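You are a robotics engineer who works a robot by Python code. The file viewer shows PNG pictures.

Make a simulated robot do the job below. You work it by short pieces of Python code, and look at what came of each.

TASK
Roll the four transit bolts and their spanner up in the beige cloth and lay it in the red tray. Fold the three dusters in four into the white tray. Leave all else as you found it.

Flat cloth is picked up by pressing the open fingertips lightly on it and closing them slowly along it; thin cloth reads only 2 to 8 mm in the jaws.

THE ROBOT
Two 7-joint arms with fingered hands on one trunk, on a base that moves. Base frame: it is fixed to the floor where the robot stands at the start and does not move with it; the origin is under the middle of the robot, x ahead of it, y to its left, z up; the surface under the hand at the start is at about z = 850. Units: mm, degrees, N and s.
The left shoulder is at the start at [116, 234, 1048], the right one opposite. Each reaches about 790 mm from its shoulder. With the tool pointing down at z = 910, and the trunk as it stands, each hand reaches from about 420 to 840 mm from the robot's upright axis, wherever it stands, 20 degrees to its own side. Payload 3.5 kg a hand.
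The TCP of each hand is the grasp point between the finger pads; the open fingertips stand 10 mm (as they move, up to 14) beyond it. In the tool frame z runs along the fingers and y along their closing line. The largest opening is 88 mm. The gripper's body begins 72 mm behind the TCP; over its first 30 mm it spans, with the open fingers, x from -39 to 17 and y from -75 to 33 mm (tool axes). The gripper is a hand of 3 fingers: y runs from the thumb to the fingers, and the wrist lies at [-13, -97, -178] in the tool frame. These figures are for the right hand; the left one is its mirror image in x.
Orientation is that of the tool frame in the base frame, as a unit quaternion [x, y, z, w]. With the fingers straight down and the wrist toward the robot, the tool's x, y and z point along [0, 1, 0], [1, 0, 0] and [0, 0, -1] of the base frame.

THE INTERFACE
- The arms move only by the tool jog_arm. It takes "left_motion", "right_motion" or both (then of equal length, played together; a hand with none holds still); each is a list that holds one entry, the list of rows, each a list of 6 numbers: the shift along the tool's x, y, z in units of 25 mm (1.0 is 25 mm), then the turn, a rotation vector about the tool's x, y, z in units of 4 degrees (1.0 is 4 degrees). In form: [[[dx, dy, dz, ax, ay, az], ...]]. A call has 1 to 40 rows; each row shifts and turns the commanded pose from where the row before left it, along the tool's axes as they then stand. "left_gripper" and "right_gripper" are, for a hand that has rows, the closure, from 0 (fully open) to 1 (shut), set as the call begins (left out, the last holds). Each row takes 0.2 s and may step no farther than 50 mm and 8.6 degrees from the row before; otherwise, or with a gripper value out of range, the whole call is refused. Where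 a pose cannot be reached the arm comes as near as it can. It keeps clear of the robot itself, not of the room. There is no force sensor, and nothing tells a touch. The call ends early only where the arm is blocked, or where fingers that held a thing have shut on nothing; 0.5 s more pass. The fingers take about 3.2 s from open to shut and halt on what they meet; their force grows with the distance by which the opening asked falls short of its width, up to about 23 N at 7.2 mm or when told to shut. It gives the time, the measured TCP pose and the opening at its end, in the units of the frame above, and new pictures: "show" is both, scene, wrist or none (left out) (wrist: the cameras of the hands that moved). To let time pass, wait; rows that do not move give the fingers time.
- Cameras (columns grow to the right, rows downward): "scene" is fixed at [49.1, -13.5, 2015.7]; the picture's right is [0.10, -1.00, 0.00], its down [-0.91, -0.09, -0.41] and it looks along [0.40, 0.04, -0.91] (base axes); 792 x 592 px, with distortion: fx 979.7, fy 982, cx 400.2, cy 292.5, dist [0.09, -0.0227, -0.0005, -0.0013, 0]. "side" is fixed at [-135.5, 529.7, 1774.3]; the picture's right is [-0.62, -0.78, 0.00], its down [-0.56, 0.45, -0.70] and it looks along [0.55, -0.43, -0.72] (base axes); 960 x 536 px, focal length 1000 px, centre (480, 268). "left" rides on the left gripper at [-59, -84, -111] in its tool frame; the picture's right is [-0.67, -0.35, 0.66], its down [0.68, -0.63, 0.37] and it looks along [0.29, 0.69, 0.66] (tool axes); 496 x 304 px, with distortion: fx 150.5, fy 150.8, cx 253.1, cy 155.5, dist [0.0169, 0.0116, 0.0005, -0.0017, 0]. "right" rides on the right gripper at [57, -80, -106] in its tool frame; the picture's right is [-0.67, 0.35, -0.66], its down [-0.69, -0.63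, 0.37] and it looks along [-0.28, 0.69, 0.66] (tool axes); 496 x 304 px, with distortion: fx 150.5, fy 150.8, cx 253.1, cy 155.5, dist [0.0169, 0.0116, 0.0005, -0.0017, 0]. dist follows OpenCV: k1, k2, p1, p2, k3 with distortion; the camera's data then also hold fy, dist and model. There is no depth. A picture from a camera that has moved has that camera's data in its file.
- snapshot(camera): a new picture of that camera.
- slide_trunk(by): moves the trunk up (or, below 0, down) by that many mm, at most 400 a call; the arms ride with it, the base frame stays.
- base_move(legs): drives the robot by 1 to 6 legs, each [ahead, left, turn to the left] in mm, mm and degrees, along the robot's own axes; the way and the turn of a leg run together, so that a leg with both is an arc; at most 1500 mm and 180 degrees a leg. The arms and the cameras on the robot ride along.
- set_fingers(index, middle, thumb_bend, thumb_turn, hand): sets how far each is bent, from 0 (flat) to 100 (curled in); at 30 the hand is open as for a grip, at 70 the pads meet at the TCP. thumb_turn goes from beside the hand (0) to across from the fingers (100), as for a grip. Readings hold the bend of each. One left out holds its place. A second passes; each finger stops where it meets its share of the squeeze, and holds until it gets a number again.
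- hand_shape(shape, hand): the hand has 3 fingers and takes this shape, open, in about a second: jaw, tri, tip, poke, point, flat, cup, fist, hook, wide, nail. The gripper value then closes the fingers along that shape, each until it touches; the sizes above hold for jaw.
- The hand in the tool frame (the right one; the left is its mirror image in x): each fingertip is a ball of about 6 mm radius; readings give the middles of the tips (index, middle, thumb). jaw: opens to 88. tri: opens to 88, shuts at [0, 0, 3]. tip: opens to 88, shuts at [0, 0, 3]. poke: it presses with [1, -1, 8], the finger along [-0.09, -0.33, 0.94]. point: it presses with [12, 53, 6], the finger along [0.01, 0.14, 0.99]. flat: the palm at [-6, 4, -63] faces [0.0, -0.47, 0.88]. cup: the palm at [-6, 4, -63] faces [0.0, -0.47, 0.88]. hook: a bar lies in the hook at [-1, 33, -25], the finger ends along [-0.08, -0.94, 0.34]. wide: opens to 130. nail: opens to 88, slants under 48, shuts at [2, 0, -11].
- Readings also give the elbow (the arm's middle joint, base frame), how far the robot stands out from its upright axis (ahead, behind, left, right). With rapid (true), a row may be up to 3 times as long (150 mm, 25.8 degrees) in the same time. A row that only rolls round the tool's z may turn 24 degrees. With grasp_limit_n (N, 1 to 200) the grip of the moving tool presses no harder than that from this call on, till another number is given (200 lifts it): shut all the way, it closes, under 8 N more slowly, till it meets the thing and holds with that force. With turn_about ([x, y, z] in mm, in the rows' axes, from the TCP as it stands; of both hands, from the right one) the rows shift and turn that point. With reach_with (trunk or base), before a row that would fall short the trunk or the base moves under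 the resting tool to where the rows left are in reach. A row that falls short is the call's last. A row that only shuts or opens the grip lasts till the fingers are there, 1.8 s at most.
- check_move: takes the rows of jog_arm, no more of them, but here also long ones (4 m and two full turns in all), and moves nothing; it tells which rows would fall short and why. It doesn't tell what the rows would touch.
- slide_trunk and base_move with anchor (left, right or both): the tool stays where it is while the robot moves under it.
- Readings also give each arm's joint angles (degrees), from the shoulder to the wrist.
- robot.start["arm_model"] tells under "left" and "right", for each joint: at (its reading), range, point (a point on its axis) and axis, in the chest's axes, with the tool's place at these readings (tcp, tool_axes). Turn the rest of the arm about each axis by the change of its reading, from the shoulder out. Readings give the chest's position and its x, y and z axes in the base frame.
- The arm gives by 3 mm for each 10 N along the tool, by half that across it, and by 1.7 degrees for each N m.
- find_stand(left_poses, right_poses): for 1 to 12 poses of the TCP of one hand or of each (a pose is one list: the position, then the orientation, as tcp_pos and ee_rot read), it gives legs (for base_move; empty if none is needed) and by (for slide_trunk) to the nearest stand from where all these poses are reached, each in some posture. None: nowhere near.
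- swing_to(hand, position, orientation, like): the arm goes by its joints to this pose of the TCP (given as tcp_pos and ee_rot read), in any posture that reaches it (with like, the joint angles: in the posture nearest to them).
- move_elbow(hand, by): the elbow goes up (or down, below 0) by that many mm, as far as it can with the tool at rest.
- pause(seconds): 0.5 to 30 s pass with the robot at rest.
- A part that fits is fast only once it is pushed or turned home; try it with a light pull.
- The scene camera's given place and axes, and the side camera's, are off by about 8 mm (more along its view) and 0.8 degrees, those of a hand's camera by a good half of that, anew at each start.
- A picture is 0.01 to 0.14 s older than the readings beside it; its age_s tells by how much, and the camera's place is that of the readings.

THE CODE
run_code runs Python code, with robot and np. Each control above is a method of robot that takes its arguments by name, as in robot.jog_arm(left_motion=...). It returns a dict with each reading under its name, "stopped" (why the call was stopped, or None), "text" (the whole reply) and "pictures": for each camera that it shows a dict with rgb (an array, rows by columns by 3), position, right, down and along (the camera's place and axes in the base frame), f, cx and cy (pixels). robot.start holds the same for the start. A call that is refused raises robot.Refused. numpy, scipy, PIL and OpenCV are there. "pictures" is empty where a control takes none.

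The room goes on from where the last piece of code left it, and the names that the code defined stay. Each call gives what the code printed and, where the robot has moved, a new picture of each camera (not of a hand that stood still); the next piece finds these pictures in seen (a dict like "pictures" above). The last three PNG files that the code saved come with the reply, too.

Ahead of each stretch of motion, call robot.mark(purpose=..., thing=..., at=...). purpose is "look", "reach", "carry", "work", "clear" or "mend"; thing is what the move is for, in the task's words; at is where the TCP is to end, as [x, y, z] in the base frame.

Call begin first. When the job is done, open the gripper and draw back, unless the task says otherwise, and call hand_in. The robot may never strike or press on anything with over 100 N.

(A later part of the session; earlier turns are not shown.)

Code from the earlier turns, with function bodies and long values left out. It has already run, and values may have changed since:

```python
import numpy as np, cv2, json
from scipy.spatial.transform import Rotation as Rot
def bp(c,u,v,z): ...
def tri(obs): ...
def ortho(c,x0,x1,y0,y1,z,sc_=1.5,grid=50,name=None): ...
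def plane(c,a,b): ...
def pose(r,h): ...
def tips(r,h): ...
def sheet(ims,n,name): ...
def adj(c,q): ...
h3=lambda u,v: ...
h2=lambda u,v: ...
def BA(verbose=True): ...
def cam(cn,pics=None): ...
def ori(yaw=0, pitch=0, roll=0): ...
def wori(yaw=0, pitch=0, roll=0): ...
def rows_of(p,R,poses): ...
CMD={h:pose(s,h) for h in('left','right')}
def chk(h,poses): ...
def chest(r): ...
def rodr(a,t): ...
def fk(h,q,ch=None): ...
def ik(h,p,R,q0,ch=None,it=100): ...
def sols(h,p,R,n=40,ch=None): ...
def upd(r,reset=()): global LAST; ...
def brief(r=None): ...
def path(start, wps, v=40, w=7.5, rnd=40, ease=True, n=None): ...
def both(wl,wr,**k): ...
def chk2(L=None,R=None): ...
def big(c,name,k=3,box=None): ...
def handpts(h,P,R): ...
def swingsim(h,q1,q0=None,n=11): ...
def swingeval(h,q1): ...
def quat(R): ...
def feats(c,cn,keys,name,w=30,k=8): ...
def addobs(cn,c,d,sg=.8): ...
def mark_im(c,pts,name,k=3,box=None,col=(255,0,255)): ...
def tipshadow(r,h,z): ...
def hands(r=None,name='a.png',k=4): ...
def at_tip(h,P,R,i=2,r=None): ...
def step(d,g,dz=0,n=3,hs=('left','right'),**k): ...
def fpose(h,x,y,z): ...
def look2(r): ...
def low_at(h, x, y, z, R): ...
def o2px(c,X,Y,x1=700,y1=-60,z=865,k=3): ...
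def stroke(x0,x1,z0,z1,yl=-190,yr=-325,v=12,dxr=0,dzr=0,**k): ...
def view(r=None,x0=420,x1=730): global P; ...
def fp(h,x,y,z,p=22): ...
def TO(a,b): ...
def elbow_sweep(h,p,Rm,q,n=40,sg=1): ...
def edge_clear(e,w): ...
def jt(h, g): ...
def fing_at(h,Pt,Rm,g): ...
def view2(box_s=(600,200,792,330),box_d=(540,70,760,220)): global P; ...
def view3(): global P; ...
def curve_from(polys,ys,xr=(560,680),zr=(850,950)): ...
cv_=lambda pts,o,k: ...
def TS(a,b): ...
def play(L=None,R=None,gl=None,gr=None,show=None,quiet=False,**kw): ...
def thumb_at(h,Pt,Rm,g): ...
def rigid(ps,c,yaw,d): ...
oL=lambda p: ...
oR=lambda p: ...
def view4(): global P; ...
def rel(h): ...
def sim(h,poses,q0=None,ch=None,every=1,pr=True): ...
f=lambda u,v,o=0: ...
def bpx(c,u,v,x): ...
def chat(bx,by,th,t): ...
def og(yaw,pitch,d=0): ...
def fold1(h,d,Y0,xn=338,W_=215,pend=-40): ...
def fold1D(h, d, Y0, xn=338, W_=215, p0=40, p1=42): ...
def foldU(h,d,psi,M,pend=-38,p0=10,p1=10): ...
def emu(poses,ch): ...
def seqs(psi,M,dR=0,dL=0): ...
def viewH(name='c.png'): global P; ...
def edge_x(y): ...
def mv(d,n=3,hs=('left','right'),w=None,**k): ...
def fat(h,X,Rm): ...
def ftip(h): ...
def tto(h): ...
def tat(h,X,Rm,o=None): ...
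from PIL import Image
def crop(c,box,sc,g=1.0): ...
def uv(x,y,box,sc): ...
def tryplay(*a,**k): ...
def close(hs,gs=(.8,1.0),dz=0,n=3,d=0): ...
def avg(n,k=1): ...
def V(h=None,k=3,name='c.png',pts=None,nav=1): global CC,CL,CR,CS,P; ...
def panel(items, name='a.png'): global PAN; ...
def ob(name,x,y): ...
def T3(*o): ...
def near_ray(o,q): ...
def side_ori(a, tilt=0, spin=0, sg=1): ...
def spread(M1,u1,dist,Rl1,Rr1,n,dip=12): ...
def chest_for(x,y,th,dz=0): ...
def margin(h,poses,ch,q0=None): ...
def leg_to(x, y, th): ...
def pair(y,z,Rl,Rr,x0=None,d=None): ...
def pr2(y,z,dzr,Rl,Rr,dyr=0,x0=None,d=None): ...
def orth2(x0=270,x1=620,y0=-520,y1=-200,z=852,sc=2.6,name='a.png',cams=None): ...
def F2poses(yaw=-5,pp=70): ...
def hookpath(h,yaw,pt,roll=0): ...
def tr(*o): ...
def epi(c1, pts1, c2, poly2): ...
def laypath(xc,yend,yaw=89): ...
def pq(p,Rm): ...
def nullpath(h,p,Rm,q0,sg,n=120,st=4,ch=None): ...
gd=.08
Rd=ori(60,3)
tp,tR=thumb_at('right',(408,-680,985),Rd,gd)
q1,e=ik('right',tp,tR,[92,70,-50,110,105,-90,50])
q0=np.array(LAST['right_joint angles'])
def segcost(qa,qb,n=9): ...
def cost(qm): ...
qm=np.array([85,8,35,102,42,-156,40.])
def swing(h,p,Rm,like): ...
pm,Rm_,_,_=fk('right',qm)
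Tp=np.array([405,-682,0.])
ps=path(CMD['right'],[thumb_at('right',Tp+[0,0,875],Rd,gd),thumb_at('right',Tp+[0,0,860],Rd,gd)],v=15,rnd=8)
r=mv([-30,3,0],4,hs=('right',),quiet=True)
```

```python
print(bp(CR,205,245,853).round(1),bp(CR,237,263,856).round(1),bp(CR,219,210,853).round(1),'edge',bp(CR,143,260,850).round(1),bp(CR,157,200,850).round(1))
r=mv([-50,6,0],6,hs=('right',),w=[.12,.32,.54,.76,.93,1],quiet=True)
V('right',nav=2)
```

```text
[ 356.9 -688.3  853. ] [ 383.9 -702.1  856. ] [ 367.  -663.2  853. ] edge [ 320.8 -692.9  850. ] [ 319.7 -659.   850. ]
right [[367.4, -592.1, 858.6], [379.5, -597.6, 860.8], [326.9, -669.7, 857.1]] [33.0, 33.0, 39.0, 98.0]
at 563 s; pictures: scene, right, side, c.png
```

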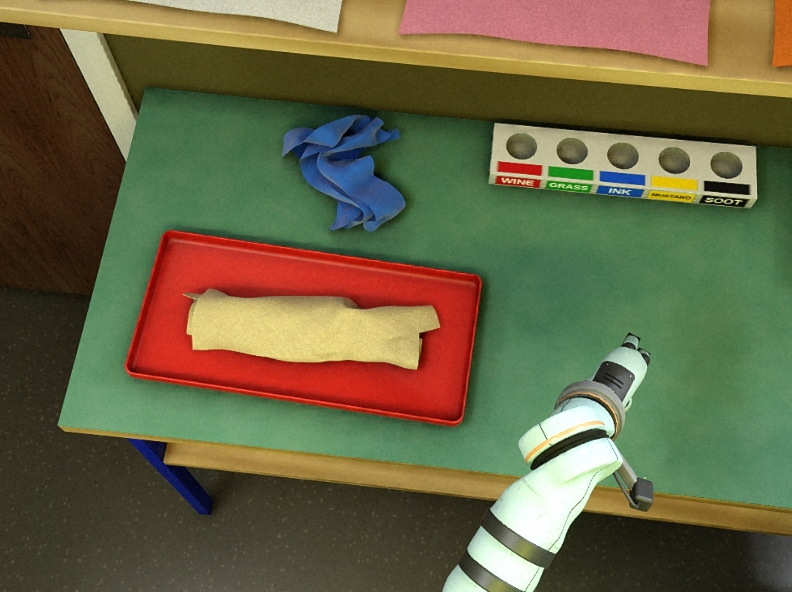

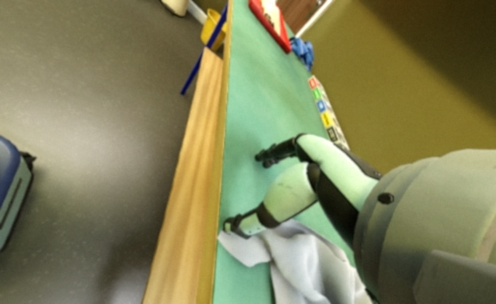

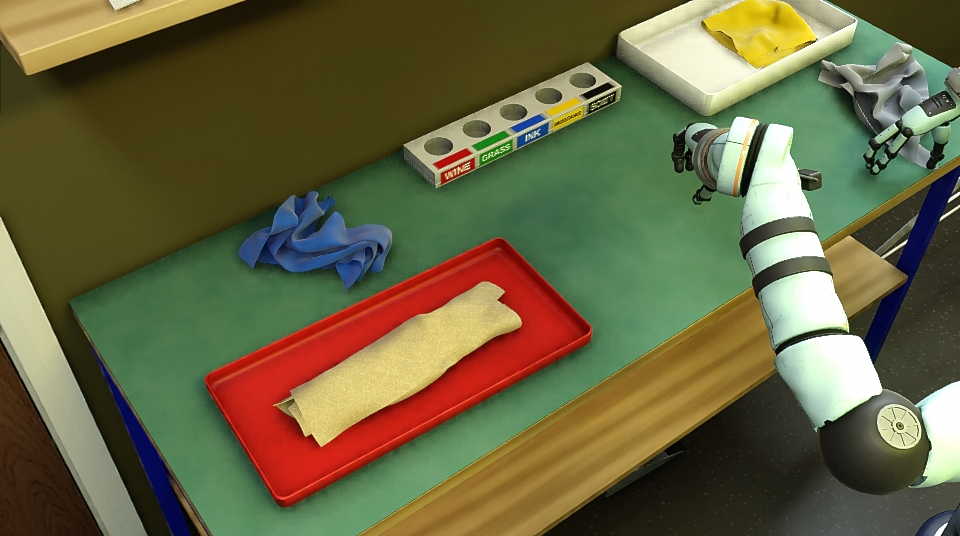

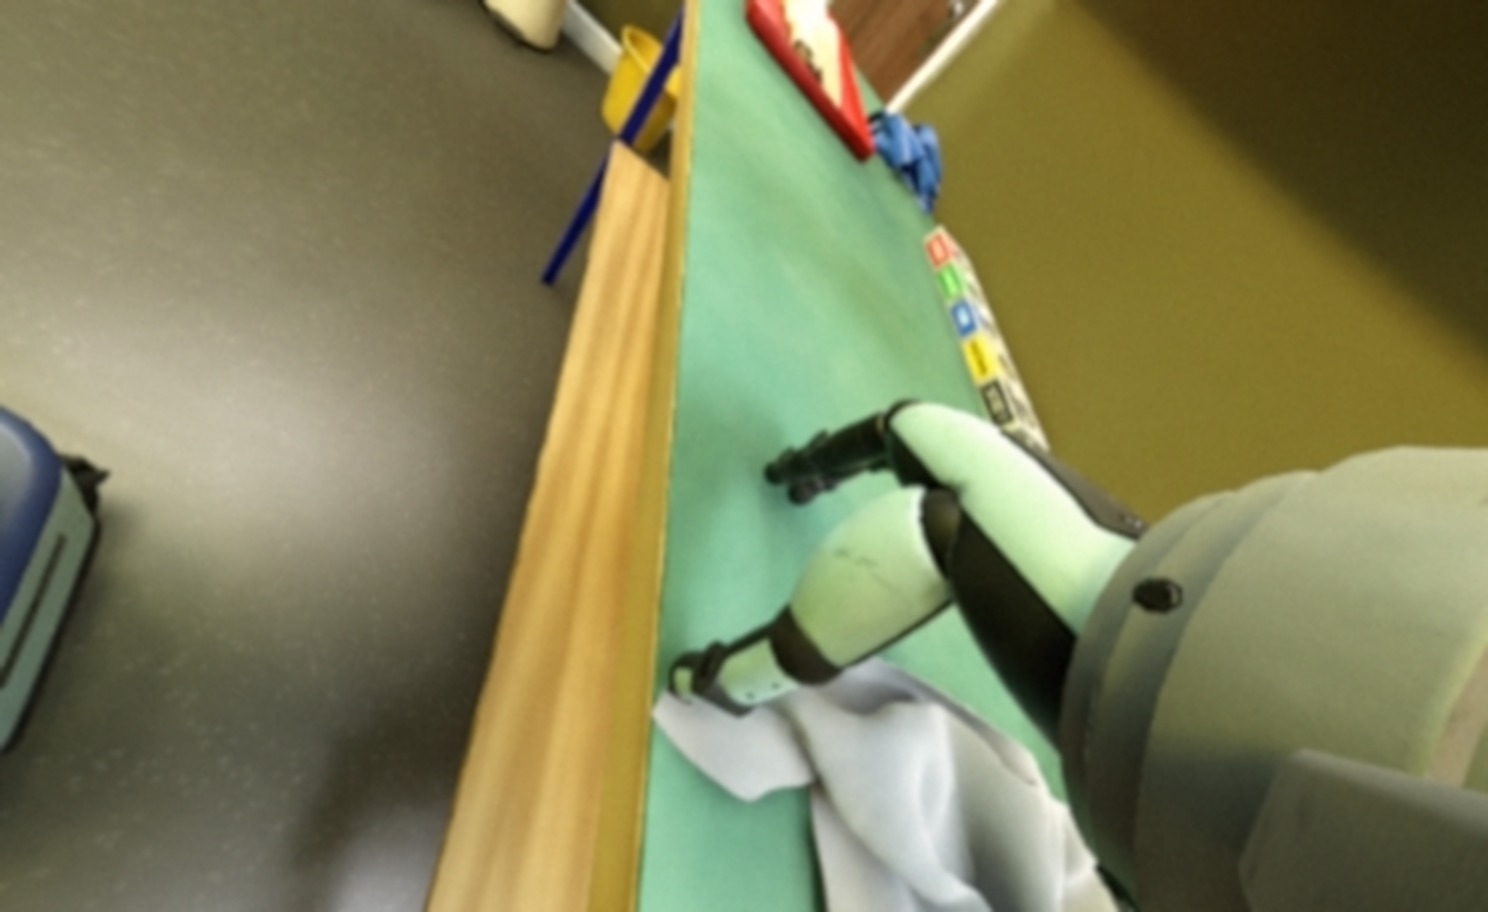

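```python
print([bp(CR,*p,853).round(1).tolist() for p in [(217.5,237),(250,267),(270,260),(262,234)]])
Tp=np.array([366,-681,0.])
ps=path(CMD['right'],[thumb_at('right',(330,-676,872),Rd,gd),thumb_at('right',Tp+[0,0,872],Rd,gd),thumb_at('right',Tp+[0,0,853.5],Rd,gd)],v=14,rnd=8)
r=tryplay(None,ps,quiet=True); print(tips(r,'right').round(1),r['right_bend'])
r=mv([-43,-3,0],6,hs=('right',),w=[.12,.32,.54,.76,.93,1],quiet=True)
V('right',nav=2)
```

```text
[[316.9, -678.2, 853.0], [349.8, -701.4, 853.0], [375.3, -699.2, 853.0], [367.2, -677.2, 853.0]]
[[ 406.9 -599.2  858.8]
 [ 419.1 -604.8  861. ]
 [ 364.9 -682.1  857.9]] [33.0, 33.0, 33.0, 97.0]
right [[365.2, -603.3, 857.8], [377.3, -608.8, 860.0], [319.7, -684.3, 857.2]] [33.0, 33.0, 37.0, 100.0]
at 569 s; pictures: scene, right, side, c.png
```

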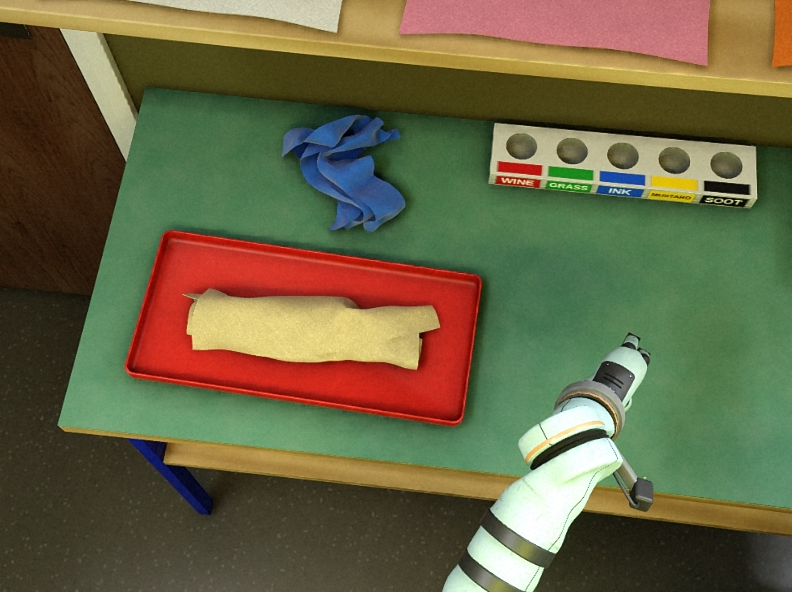

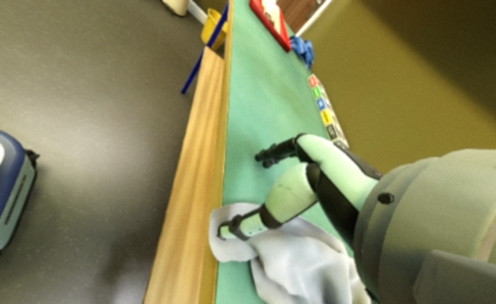

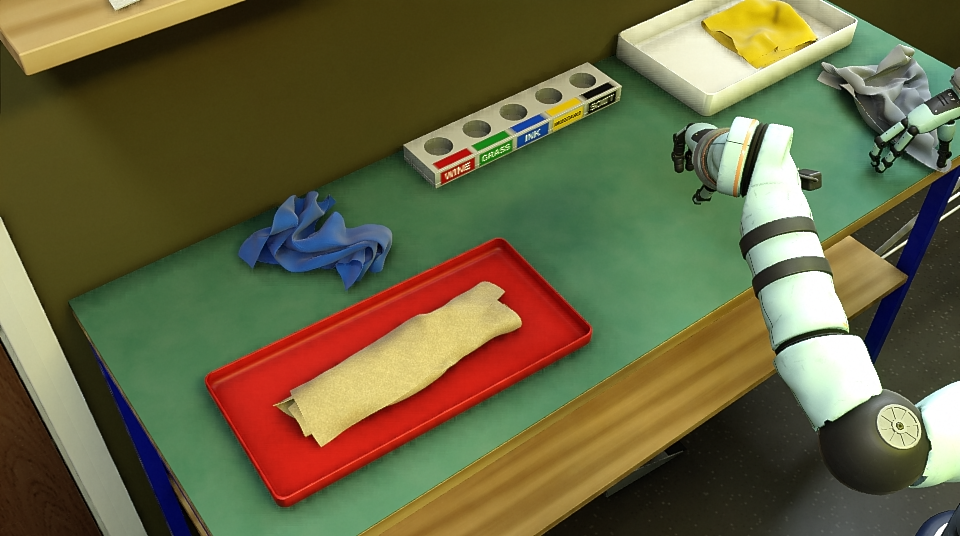

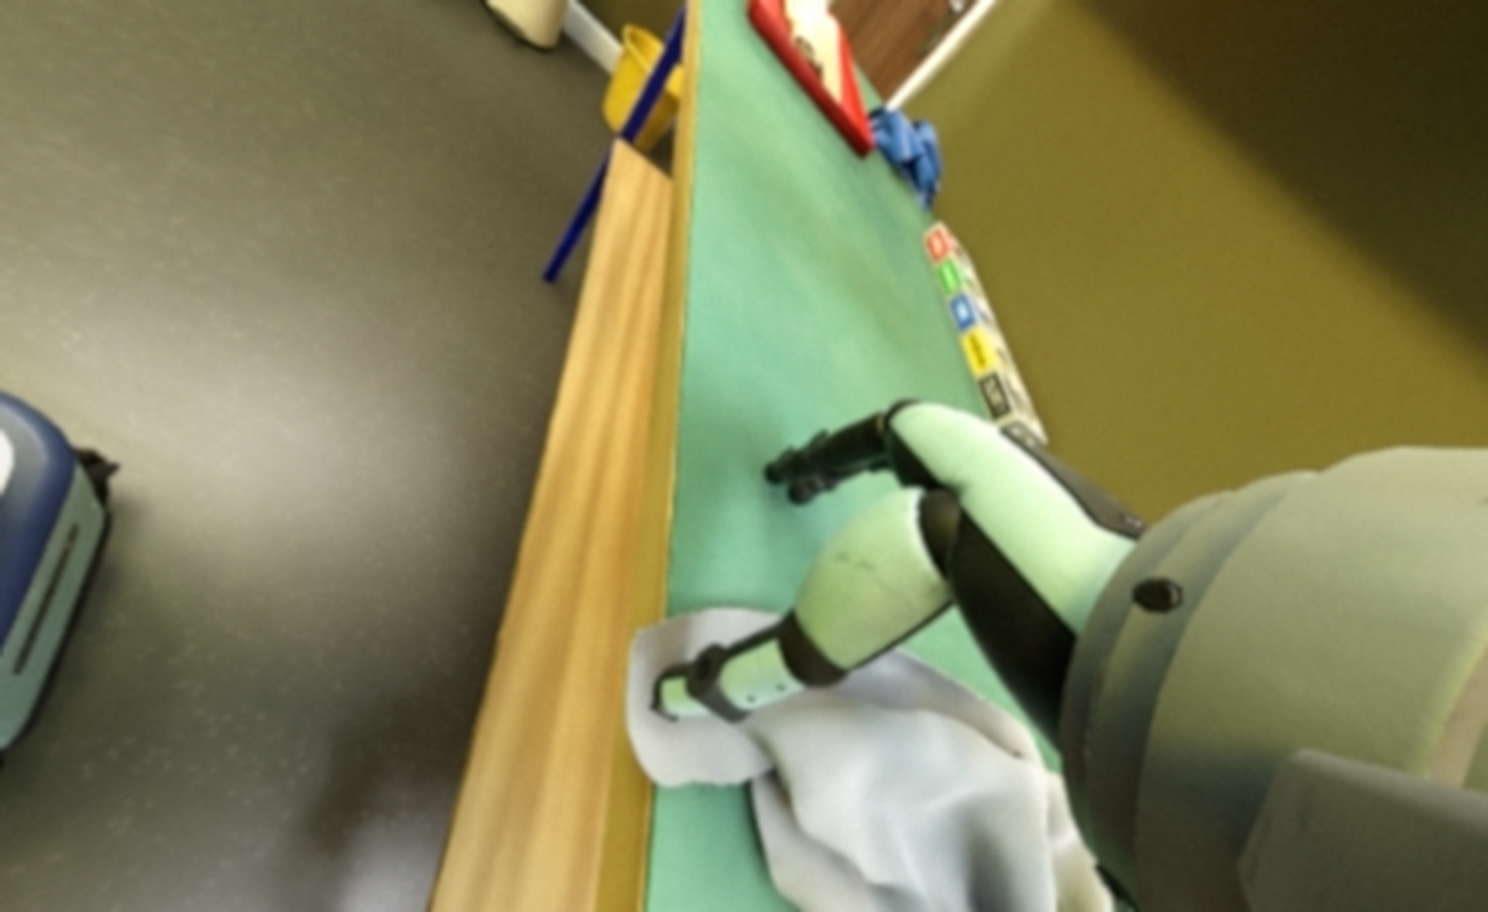

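```python
robot.mark(purpose='reach',thing='grey duster corner',at=[303,-680,848])
g3=.4; yc=-680
for yaw,pt in ((25,85),(35,80),(15,80)):
    Rh=ori(yaw,pt)
    W=[(CMD['right'][0]+[-8,0,22],ori(57,8)),thumb_at('right',(262,yc-22,850),ori(42,45),g3),thumb_at('right',(275,yc-14,795),Rh,g3)]
    ps=path(CMD['right'],W,v=26,w=7.5,rnd=25)
    W2=[thumb_at('right',(322,yc,793),Rh,g3),thumb_at('right',(320,yc,812),Rh,g3),thumb_at('right',(308,yc,822),Rh,g3),thumb_at('right',(303,yc,842),Rh,g3)]
    ps2=path(ps[-1],W2,v=12,rnd=8)
    print(yaw,pt,len(ps),chk2(None,ps+ps2))
    o=sim('right',ps+ps2,every=6)
```

```text
25 85 14 right hand would fall short: row 5, 6, 7, 8, 9, 10, 11, 12, 13 (row 5: joint 4 at its end (1 is at the shoulder); short by 13.0 mm and 6.0 degrees; another posture of the arm reaches the last pose; with reach_with the robot looks for a place from which the rows are in reach)
  r [ 342 -644  871] e 0.000 [ 60  81 -40 130  91 -61  37] el [  187 -1015  1024] wr [ 292 -748 1038]
  r [ 281 -686  873] e 0.246 [-11  70   0 144  -1 -25  73] el [   -3 -1075   936] wr [ 168 -845  913]
  r [ 275 -694  830] e 0.000 [-19  12  -6 127 -11  34   5] el [-160 -880  779] wr [ 112 -788  757]
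  r [ 322 -680  831] e 0.000 [ -9  10  -5 121 -11  32   4] el [-114 -861  754] wr [ 159 -770  750]
  r [ 303 -680  874] e 0.000 [-12  11  -6 131  -9  23   7] el [-128 -866  761] wr [ 140 -770  793]
35 80 13 right hand would fall short: row 5, 6, 7, 8 (row 5: joint 4 at its end (1 is at the shoulder); short by 15.0 mm and 7.0 degrees; another posture of the arm reaches the last pose; with reach_with the robot looks for a place from which the rows are in reach)
  r [ 342 -644  871] e 0.000 [ 60  81 -40 130  91 -61  37] el [  187 -1015  1024] wr [ 292 -748 1038]
  r [ 281 -686  873] e 0.245 [-11  70   0 144   0 -25  73] el [   -1 -1075   937] wr [ 168 -844  914]
  r [ 278 -692  827] e 0.000 [-17  18  -3 126 -20  33  22] el [-143 -908  782] wr [ 128 -813  763]
  r [ 322 -678  842] e 0.000 [ -8  19  -3 124 -18  25  26] el [ -94 -906  764] wr [ 172 -799  778]
  r [ 306 -678  874] e 0.000 [-10  21  -3 132 -16  19  29] el [-104 -915  771] wr [ 156 -799  810]
15 80 14 right hand would fall short: row 4, 5, 6, 7, 8, 9, 10, 11, 12, 13 (row 4: joint 4 at its end (1 is at the shoulder); short by 3.0 mm and 2.0 degrees; another posture of the arm reaches the last pose; with reach_with the robot looks for a place from which the rows are in reach)
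  r [ 341 -644  871] e 0.000 [ 60  81 -40 130  91 -61  37] el [  187 -1015  1024] wr [ 292 -748 1038]
  r [ 280 -686  873] e 0.245 [-11  69   0 144  -1 -25  72] el [   -5 -1074   932] wr [ 167 -844  912]
  r [ 278 -693  830] e 0.000 [-21   9 -11 131   7  25 -18] el [-173 -861  780] wr [  96 -761  772]
  r [ 324 -679  831] e 0.001 [-11   5  -9 125   8  22 -19] el [-129 -835  754] wr [ 142 -741  766]
  r [ 306 -679  874] e 0.000 [-14   3  -9 135  10  13 -18] el [-145 -829  760] wr [ 124 -741  810]
at 569 s; pictures: scene, side
```

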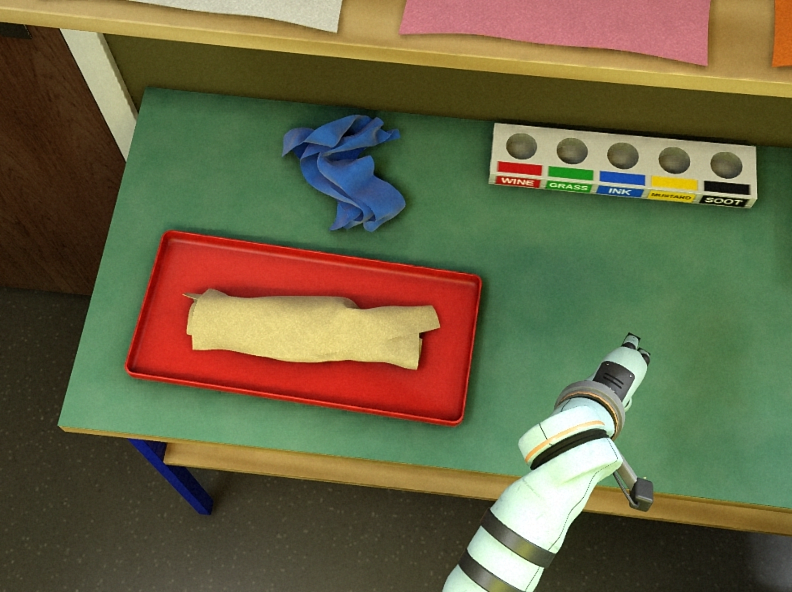

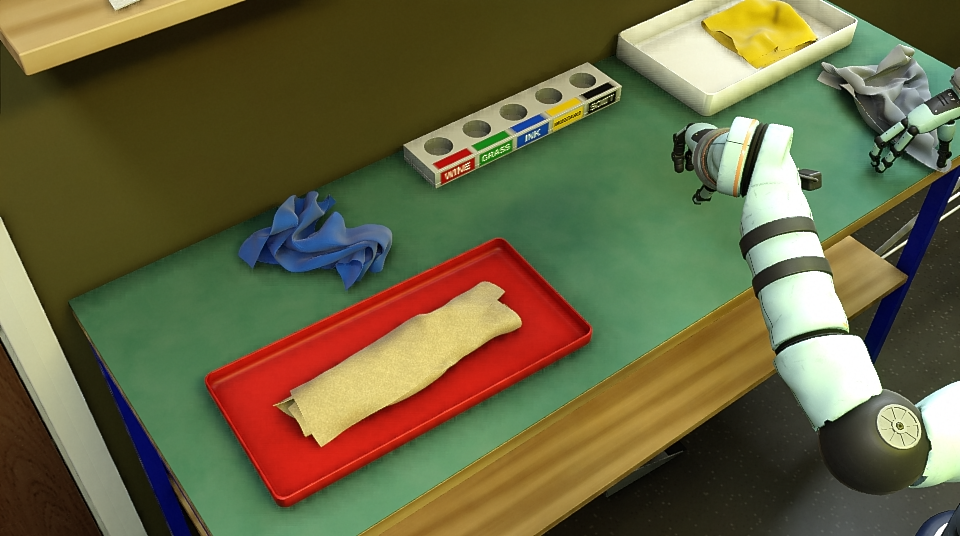

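```python
WR=[(CMD['right'][0]+[0,-3,30],ori(57,5)),(np.array([440,-780,1000.]),ori(75,15))]
for yaw,pt in ((0,80),(15,80),(25,80),(15,90)):
    Rh=ori(yaw,pt)
    W=[(np.array([310,-420,960.]),ori(-15,45)),thumb_at('left',(262,yc+50,830),ori(yaw-5,pt-8),g3),thumb_at('left',(275,yc-4,795),Rh,g3)]
    ps=path(CMD['left'],W,v=36,w=7.5,rnd=40)
    W2=[thumb_at('left',(322,yc,793),Rh,g3),thumb_at('left',(320,yc,812),Rh,g3),thumb_at('left',(308,yc,822),Rh,g3),thumb_at('left',(303,yc,842),Rh,g3)]
    ps2=path(ps[-1],W2,v=12,rnd=8)
    pr_=path(CMD['right'],WR,v=30)
    print(yaw,pt,len(ps),chk2(ps+ps2,pr_))
    o=sim('left',ps+ps2,every=12)
```

```text
0 80 16 every row is in reach
  l [ 398 -240 1005] e 0.000 [ 78  76 -39 102 104 -62  26] el [  25  -45 1056] wr [ 270 -167 1145]
  l [ 273 -619  867] e 0.000 [  59    9  -84  110  -31 -109  116] el [  95 -301  813] wr [  75 -587  835]
  l [ 307 -680  870] e 0.001 [  62   -6  -83   84  -39 -109  124] el [  97 -381  823] wr [ 115 -667  806]
  l [ 306 -680  874] e 0.000 [  62   -6  -83   85  -39 -109  124] el [  98 -381  824] wr [ 114 -667  810]
15 80 16 left hand would fall short: row 15 (row 15: the arm would meet the robot's body; short by 14.0 mm and 2.0 degrees; no clear posture reaches the last pose from here; it does with the base -71.0 mm ahead and -71.0 to the left; it does with the tool turned by [-3.0, -1.0, -15.0] degrees about the base axes; with reach_with the robot looks for a place from which the rows are in reach)
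  l [ 398 -240 1005] e 0.000 [ 78  76 -39 102 104 -62  26] el [  25  -45 1056] wr [ 270 -167 1145]
  l [ 273 -618  866] e 0.000 [  58   -1  -83  101  -26 -126  120] el [  86 -350  806] wr [  73 -636  834]
  l [ 307 -679  870] e 0.001 [  62  -16  -81   71  -33 -125  129] el [  81 -433  830] wr [ 118 -717  806]
  l [ 306 -679  874] e 0.000 [  62  -16  -80   71  -33 -125  128] el [  82 -432  831] wr [ 117 -717  810]
25 80 16 left hand would fall short: row 14, 15, 16 (row 14: the arm would meet the robot's body; short by 19.0 mm and 3.0 degrees; no clear posture reaches the last pose from here; it does with the base -71.0 mm ahead and -71.0 to the left; it does with the tool turned by [-5.0, -2.0, -30.0] degrees about the base axes; with reach_with the robot looks for a place from which the rows are in reach)
  l [ 398 -240 1005] e 0.000 [ 78  76 -39 102 104 -62  26] el [  25  -45 1056] wr [ 270 -167 1145]
  l [ 272 -617  866] e 0.001 [  56   -7  -81   93  -24 -135  123] el [  74 -382  804] wr [  78 -668  833]
  l [ 307 -679  870] e 0.000 [  75  -23  -89   58   11 -159  159] el [ 101 -471  877] wr [ 128 -748  806]
  l [ 306 -679  874] e 0.001 [  75  -23  -88   59   11 -159  158] el [ 102 -470  877] wr [ 127 -748  810]
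15 90 16 left hand would fall short: row 15 (row 15: the arm would meet the robot's body; short by 25.0 mm and 4.0 degrees; no clear posture reaches the last pose from here; it does with the base -71.0 mm ahead and -71.0 to the left; it does with the tool turned by [0.0, 0.0, -15.0] degrees about the base axes; with reach_with the robot looks for a place from which the rows are in reach)
  l [ 398 -240 1005] e 0.000 [ 78  76 -39 102 104 -62  26] el [  25  -45 1056] wr [ 270 -167 1145]
  l [ 267 -619  867] e 0.001 [  54   -1  -84   96  -41 -120  120] el [  72 -349  795] wr [  76 -636  801]
  l [ 302 -681  870] e 0.001 [  56  -18  -78   63  -54 -118  130] el [  59 -438  815] wr [ 126 -714  773]
  l [ 301 -681  874] e 0.000 [  56  -18  -78   64  -54 -117  129] el [  60 -437  815] wr [ 126 -714  777]
at 569 s; pictures: scene, side
```

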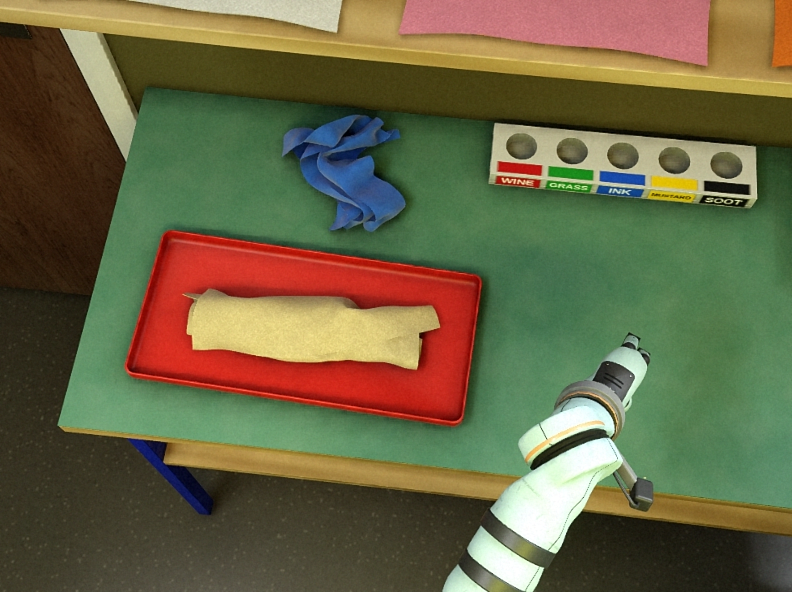

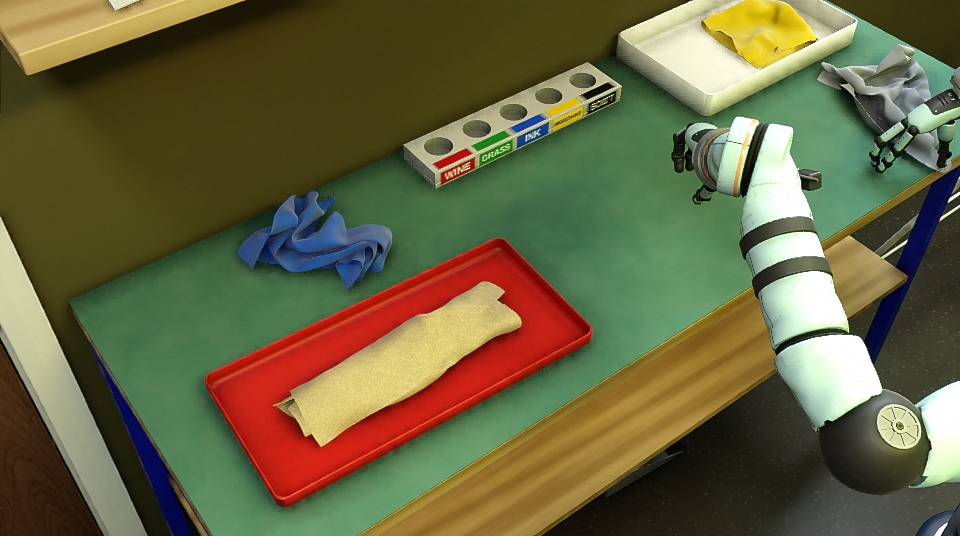

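```python
Rh=ori(0,80)
WR=[(CMD['right'][0]+[0,-3,32],ori(57,5)),(np.array([430,-770,1000.]),ori(70,10))]
W=[(np.array([310,-400,965.]),ori(-15,45)),thumb_at('left',(258,yc+50,830),ori(-5,72),g3),thumb_at('left',(272,yc,795),Rh,g3)]
L=path(CMD['left'],W,v=36,w=7.5,rnd=40); R=path(CMD['right'],WR,v=30,rnd=15,n=11); R=R+[R[-1]]*(len(L)-len(R))
c=chk2(L,R); print(c)
if 'every row' in c: r=tryplay(L,R,gl=g3,gr=.66)
V(None,nav=3)
```

```text
left hand would fall short: row 15 (row 15: the arm would meet the robot's body; short by 5.0 mm and 1.0 degrees; another posture of the arm reaches the last pose; with reach_with the robot looks for a place from which the rows are in reach)
at 569 s; pictures: scene, side, c.png
```

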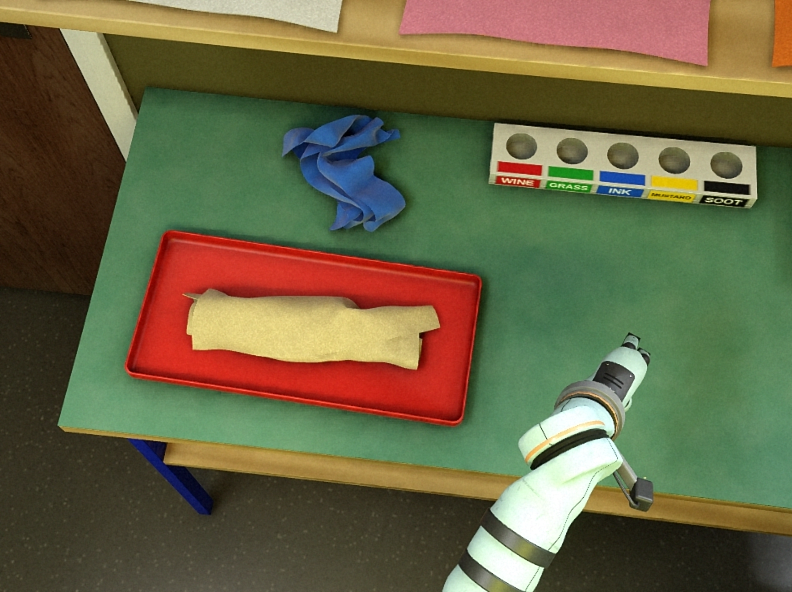

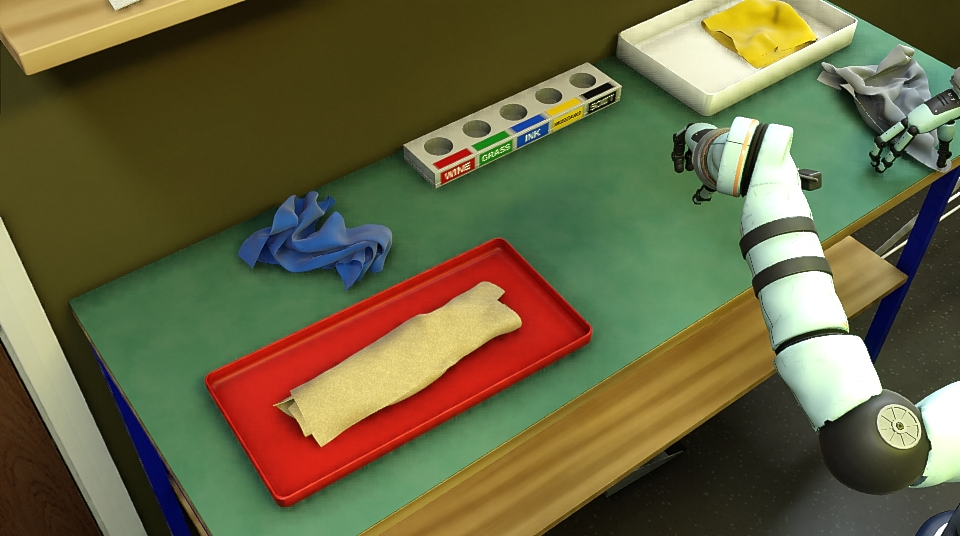

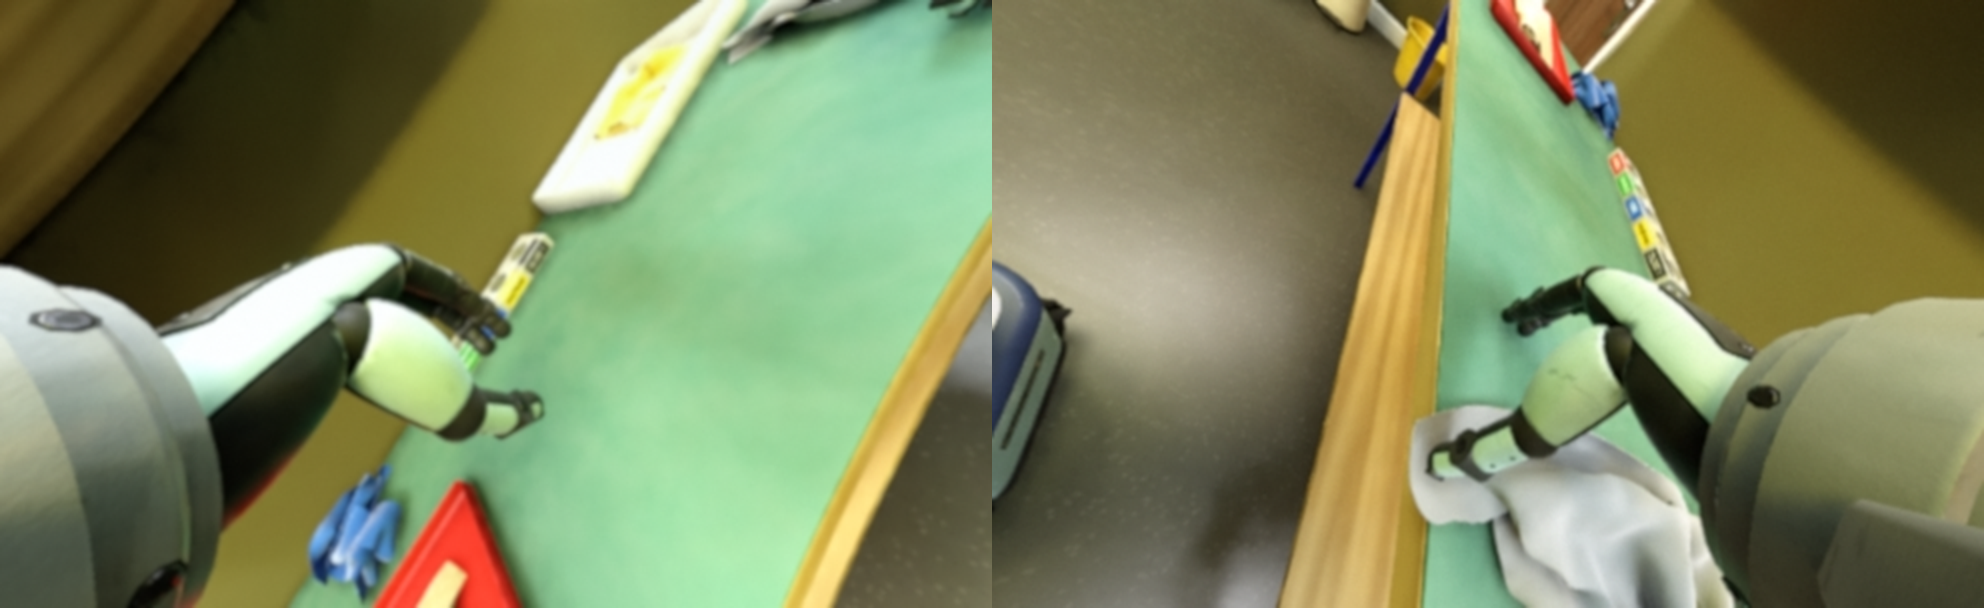

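```python
Rh=ori(-3,73)
W=[(np.array([310,-400,965.]),ori(-15,45)),thumb_at('left',(268,yc+50,835),ori(-8,68),g3),thumb_at('left',(279,yc,797),Rh,g3)]
L=path(CMD['left'],W,v=36,w=7.5,rnd=40); R=path(CMD['right'],WR,v=30,rnd=15,n=11); R=R+[R[-1]]*(len(L)-len(R))
c=chk2(L,R); print(c)
print([ (a[0]+a[1]@jt('left',g3)[0]).round().tolist() for a in L[-5:]])
if 'every row' in c: r=tryplay(L,R,gl=g3,gr=.66)
V(None,nav=3)
```

```text
every row is in reach
[[300.0, -594.0, 913.0], [295.0, -625.0, 900.0], [294.0, -655.0, 882.0], [297.0, -676.0, 866.0], [298.0, -686.0, 859.0]]
t 573.5 stopped None base [-162.1, -574.5, 12.1] chest [-108.3, -563.4, 1044.0]
  left [ 285.2 -679.3  827.9] err [-0.9  1.1 -0.8] 0.4 w 52.0 q [38, -8, -73, 88, -66, -82, 109] el [1.0, -381.0, 762.0]
  right [ 430.9 -769.9  999.6] err [ 0.9  0.1 -0.4] 0.4 w 31.5 q [62, 91, -26, 96, 146, -80, -12] el [161.0, -1032.0, 1074.0]
at 573 s; pictures: scene, right, left, side, c.png
```

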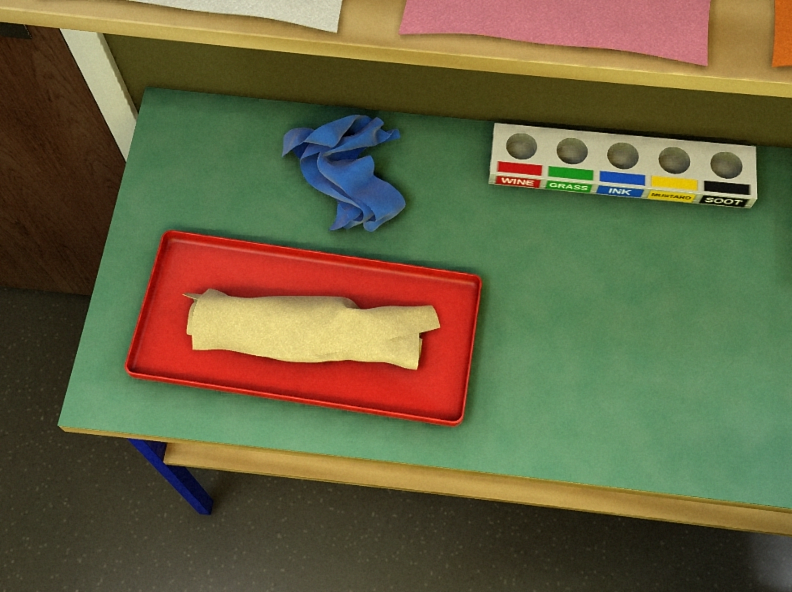

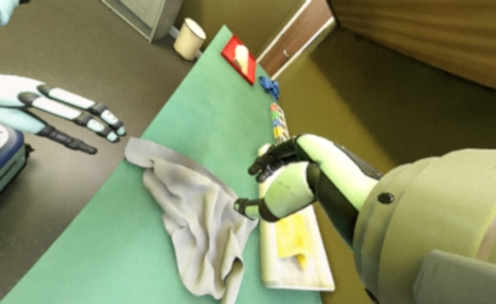

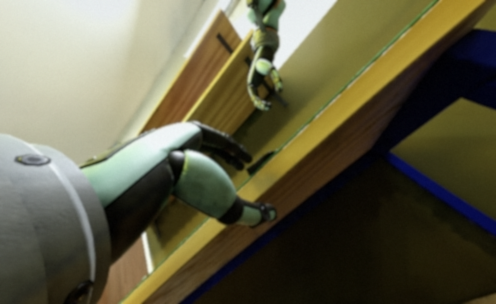

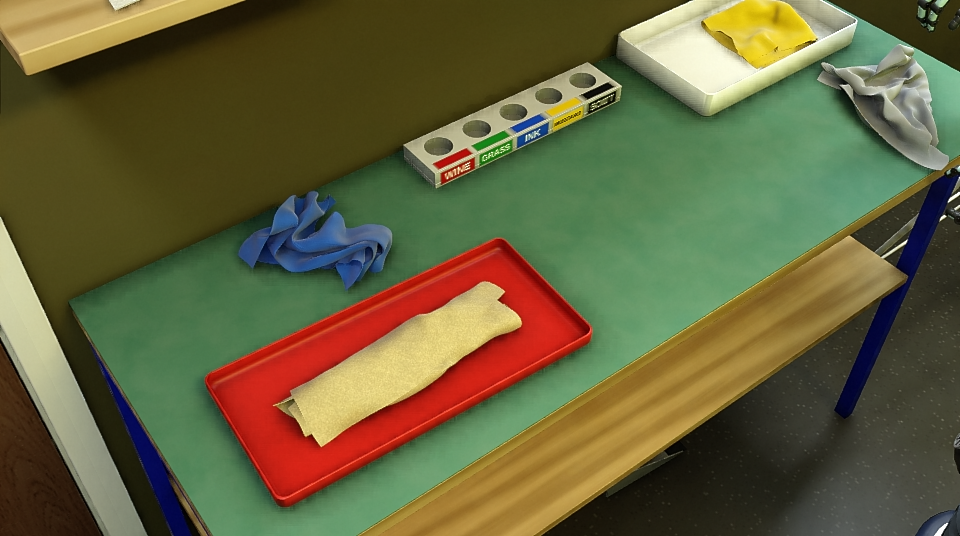

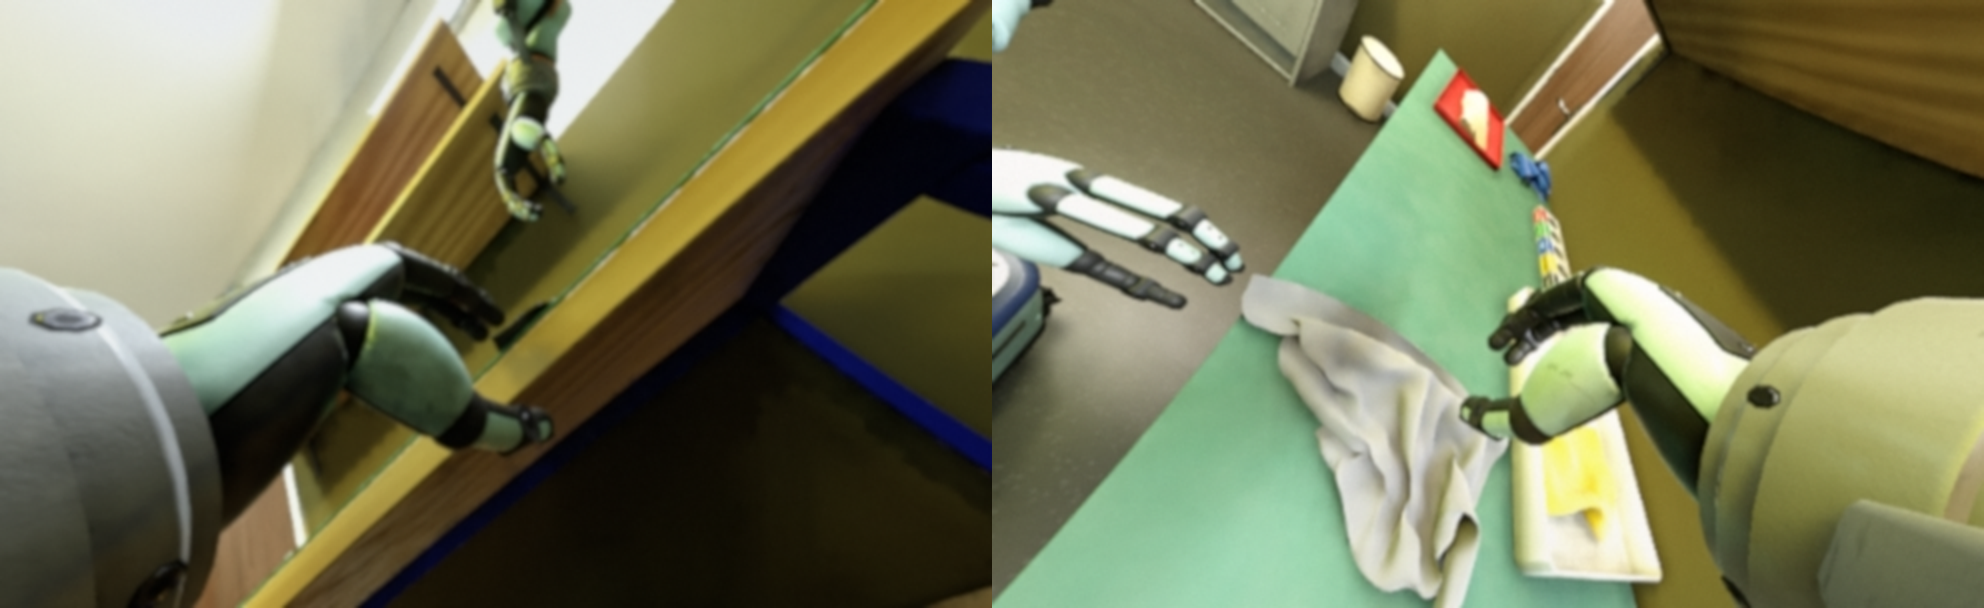

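```python
V(False,nav=4)
panel([('right',(100,110,190,200),8),('side',(890,120,960,190),8),('left',(220,130,300,210),7)],'a.png')
Image.fromarray(np.hstack([ortho(c,280,420,-760,-620,853,sc_=5,grid=20) for c in (CR,CS)])).save('b.png')
```

```text
at 573 s; pictures: a.png, b.png
```

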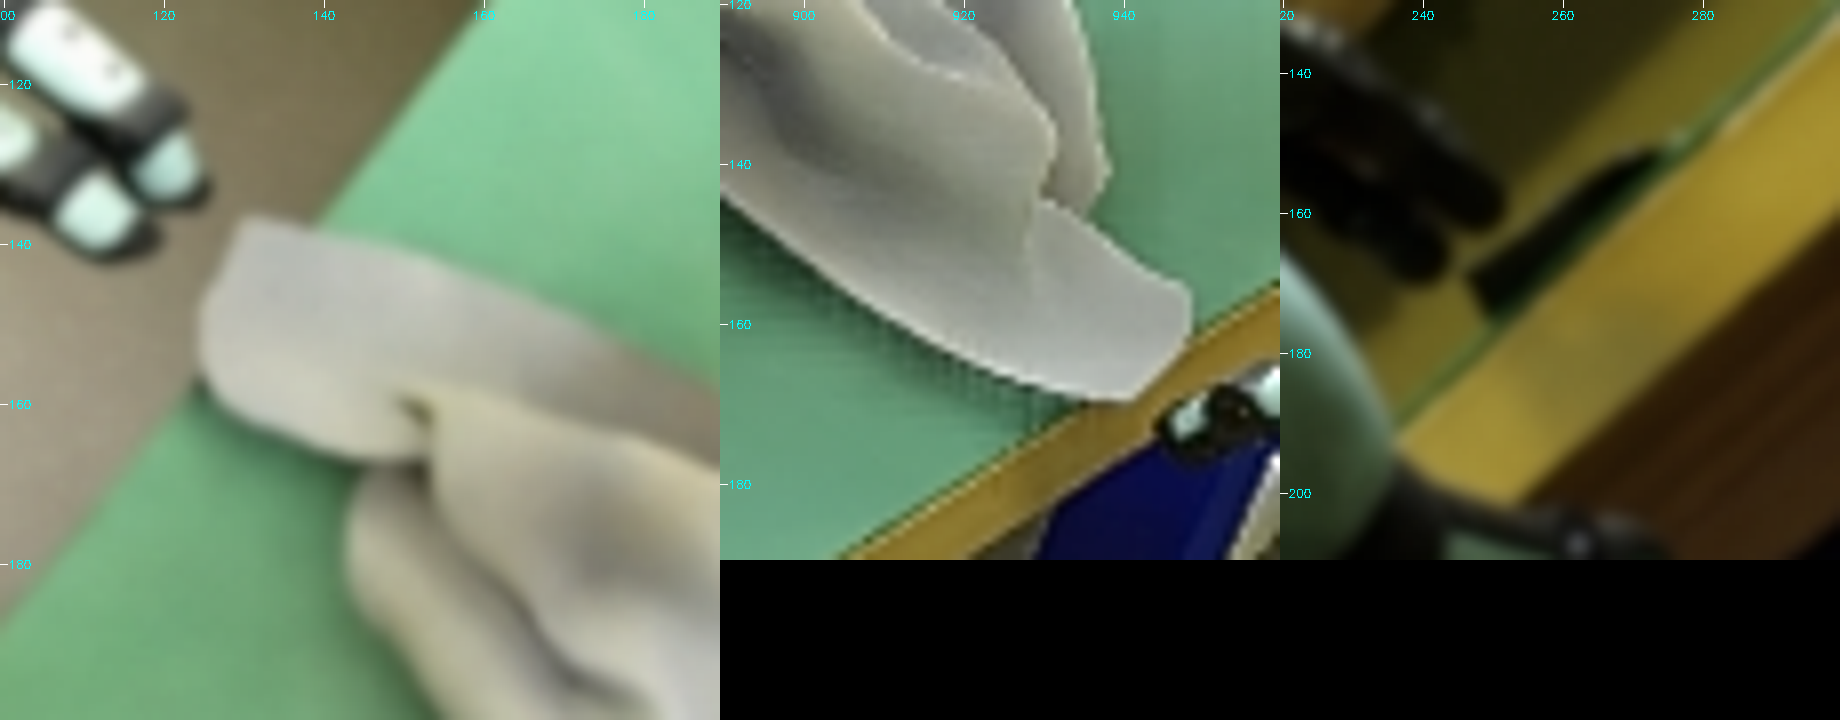

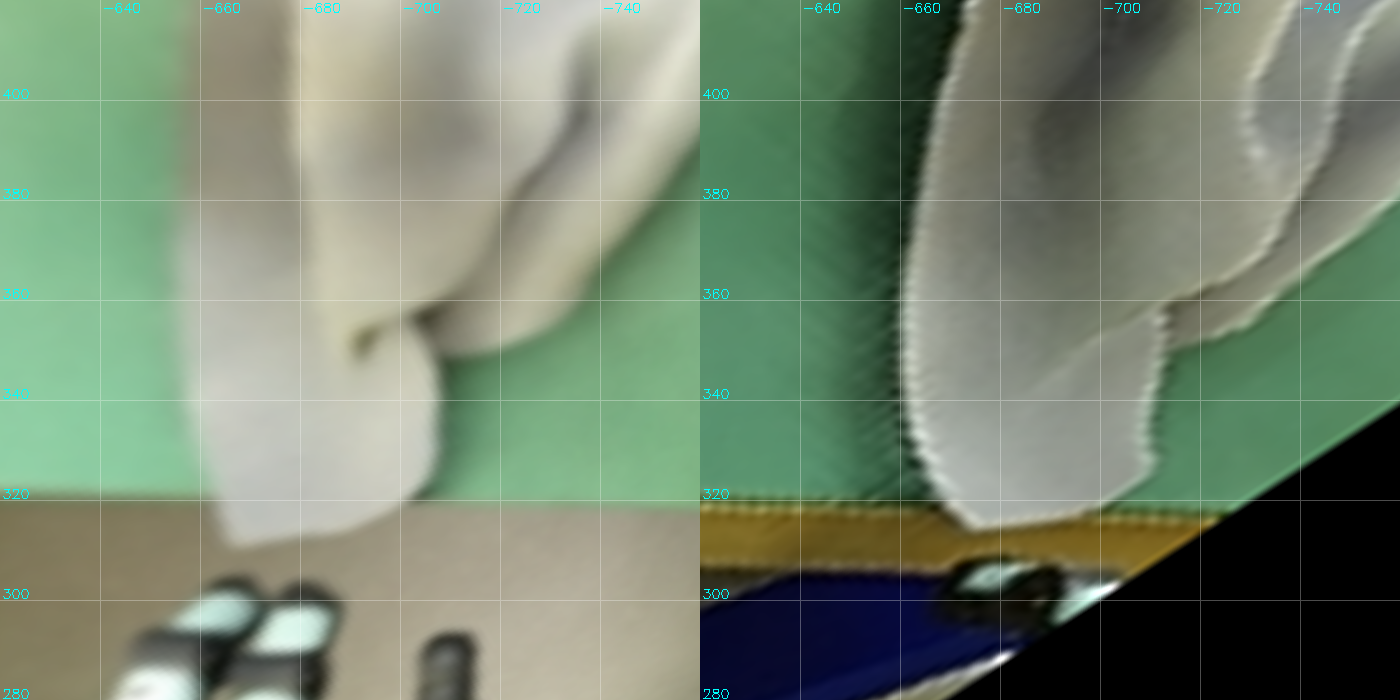

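```python
robot.mark(purpose='work',thing='grey duster corner',at=[305,-682,845])
ps=path(CMD['left'],[fing_at('left',(306,-681,872),Rh,g3),fing_at('left',(347,-682,872),Rh,g3),fing_at('left',(347,-682,854),Rh,g3)],v=14,rnd=8)
c=chk2(ps,None); print(c)
r=tryplay(ps,None,quiet=True); print(tips(r,'left').round(1),r['left_bend'])
r=mv([-23,0,0],4,hs=('left',),w=[.2,.5,.82,1],quiet=True)
V(False,nav=2)
panel([('right',(80,100,190,200),7),('side',(880,110,960,190),8),('left',(220,130,300,230),7)],'a.png')
```

```text
every row is in reach
[[ 344.8 -687.5  856.2]
 [ 346.1 -673.7  856.3]
 [ 324.9 -681.6  792.4]] [44.0, 45.0, 47.0, 100.0]
left [[323.6, -687.4, 855.3], [324.7, -673.2, 855.6], [303.8, -680.8, 792.8]] [45.0, 45.0, 46.0, 100.0]
at 577 s; pictures: scene, left, side, a.png
```

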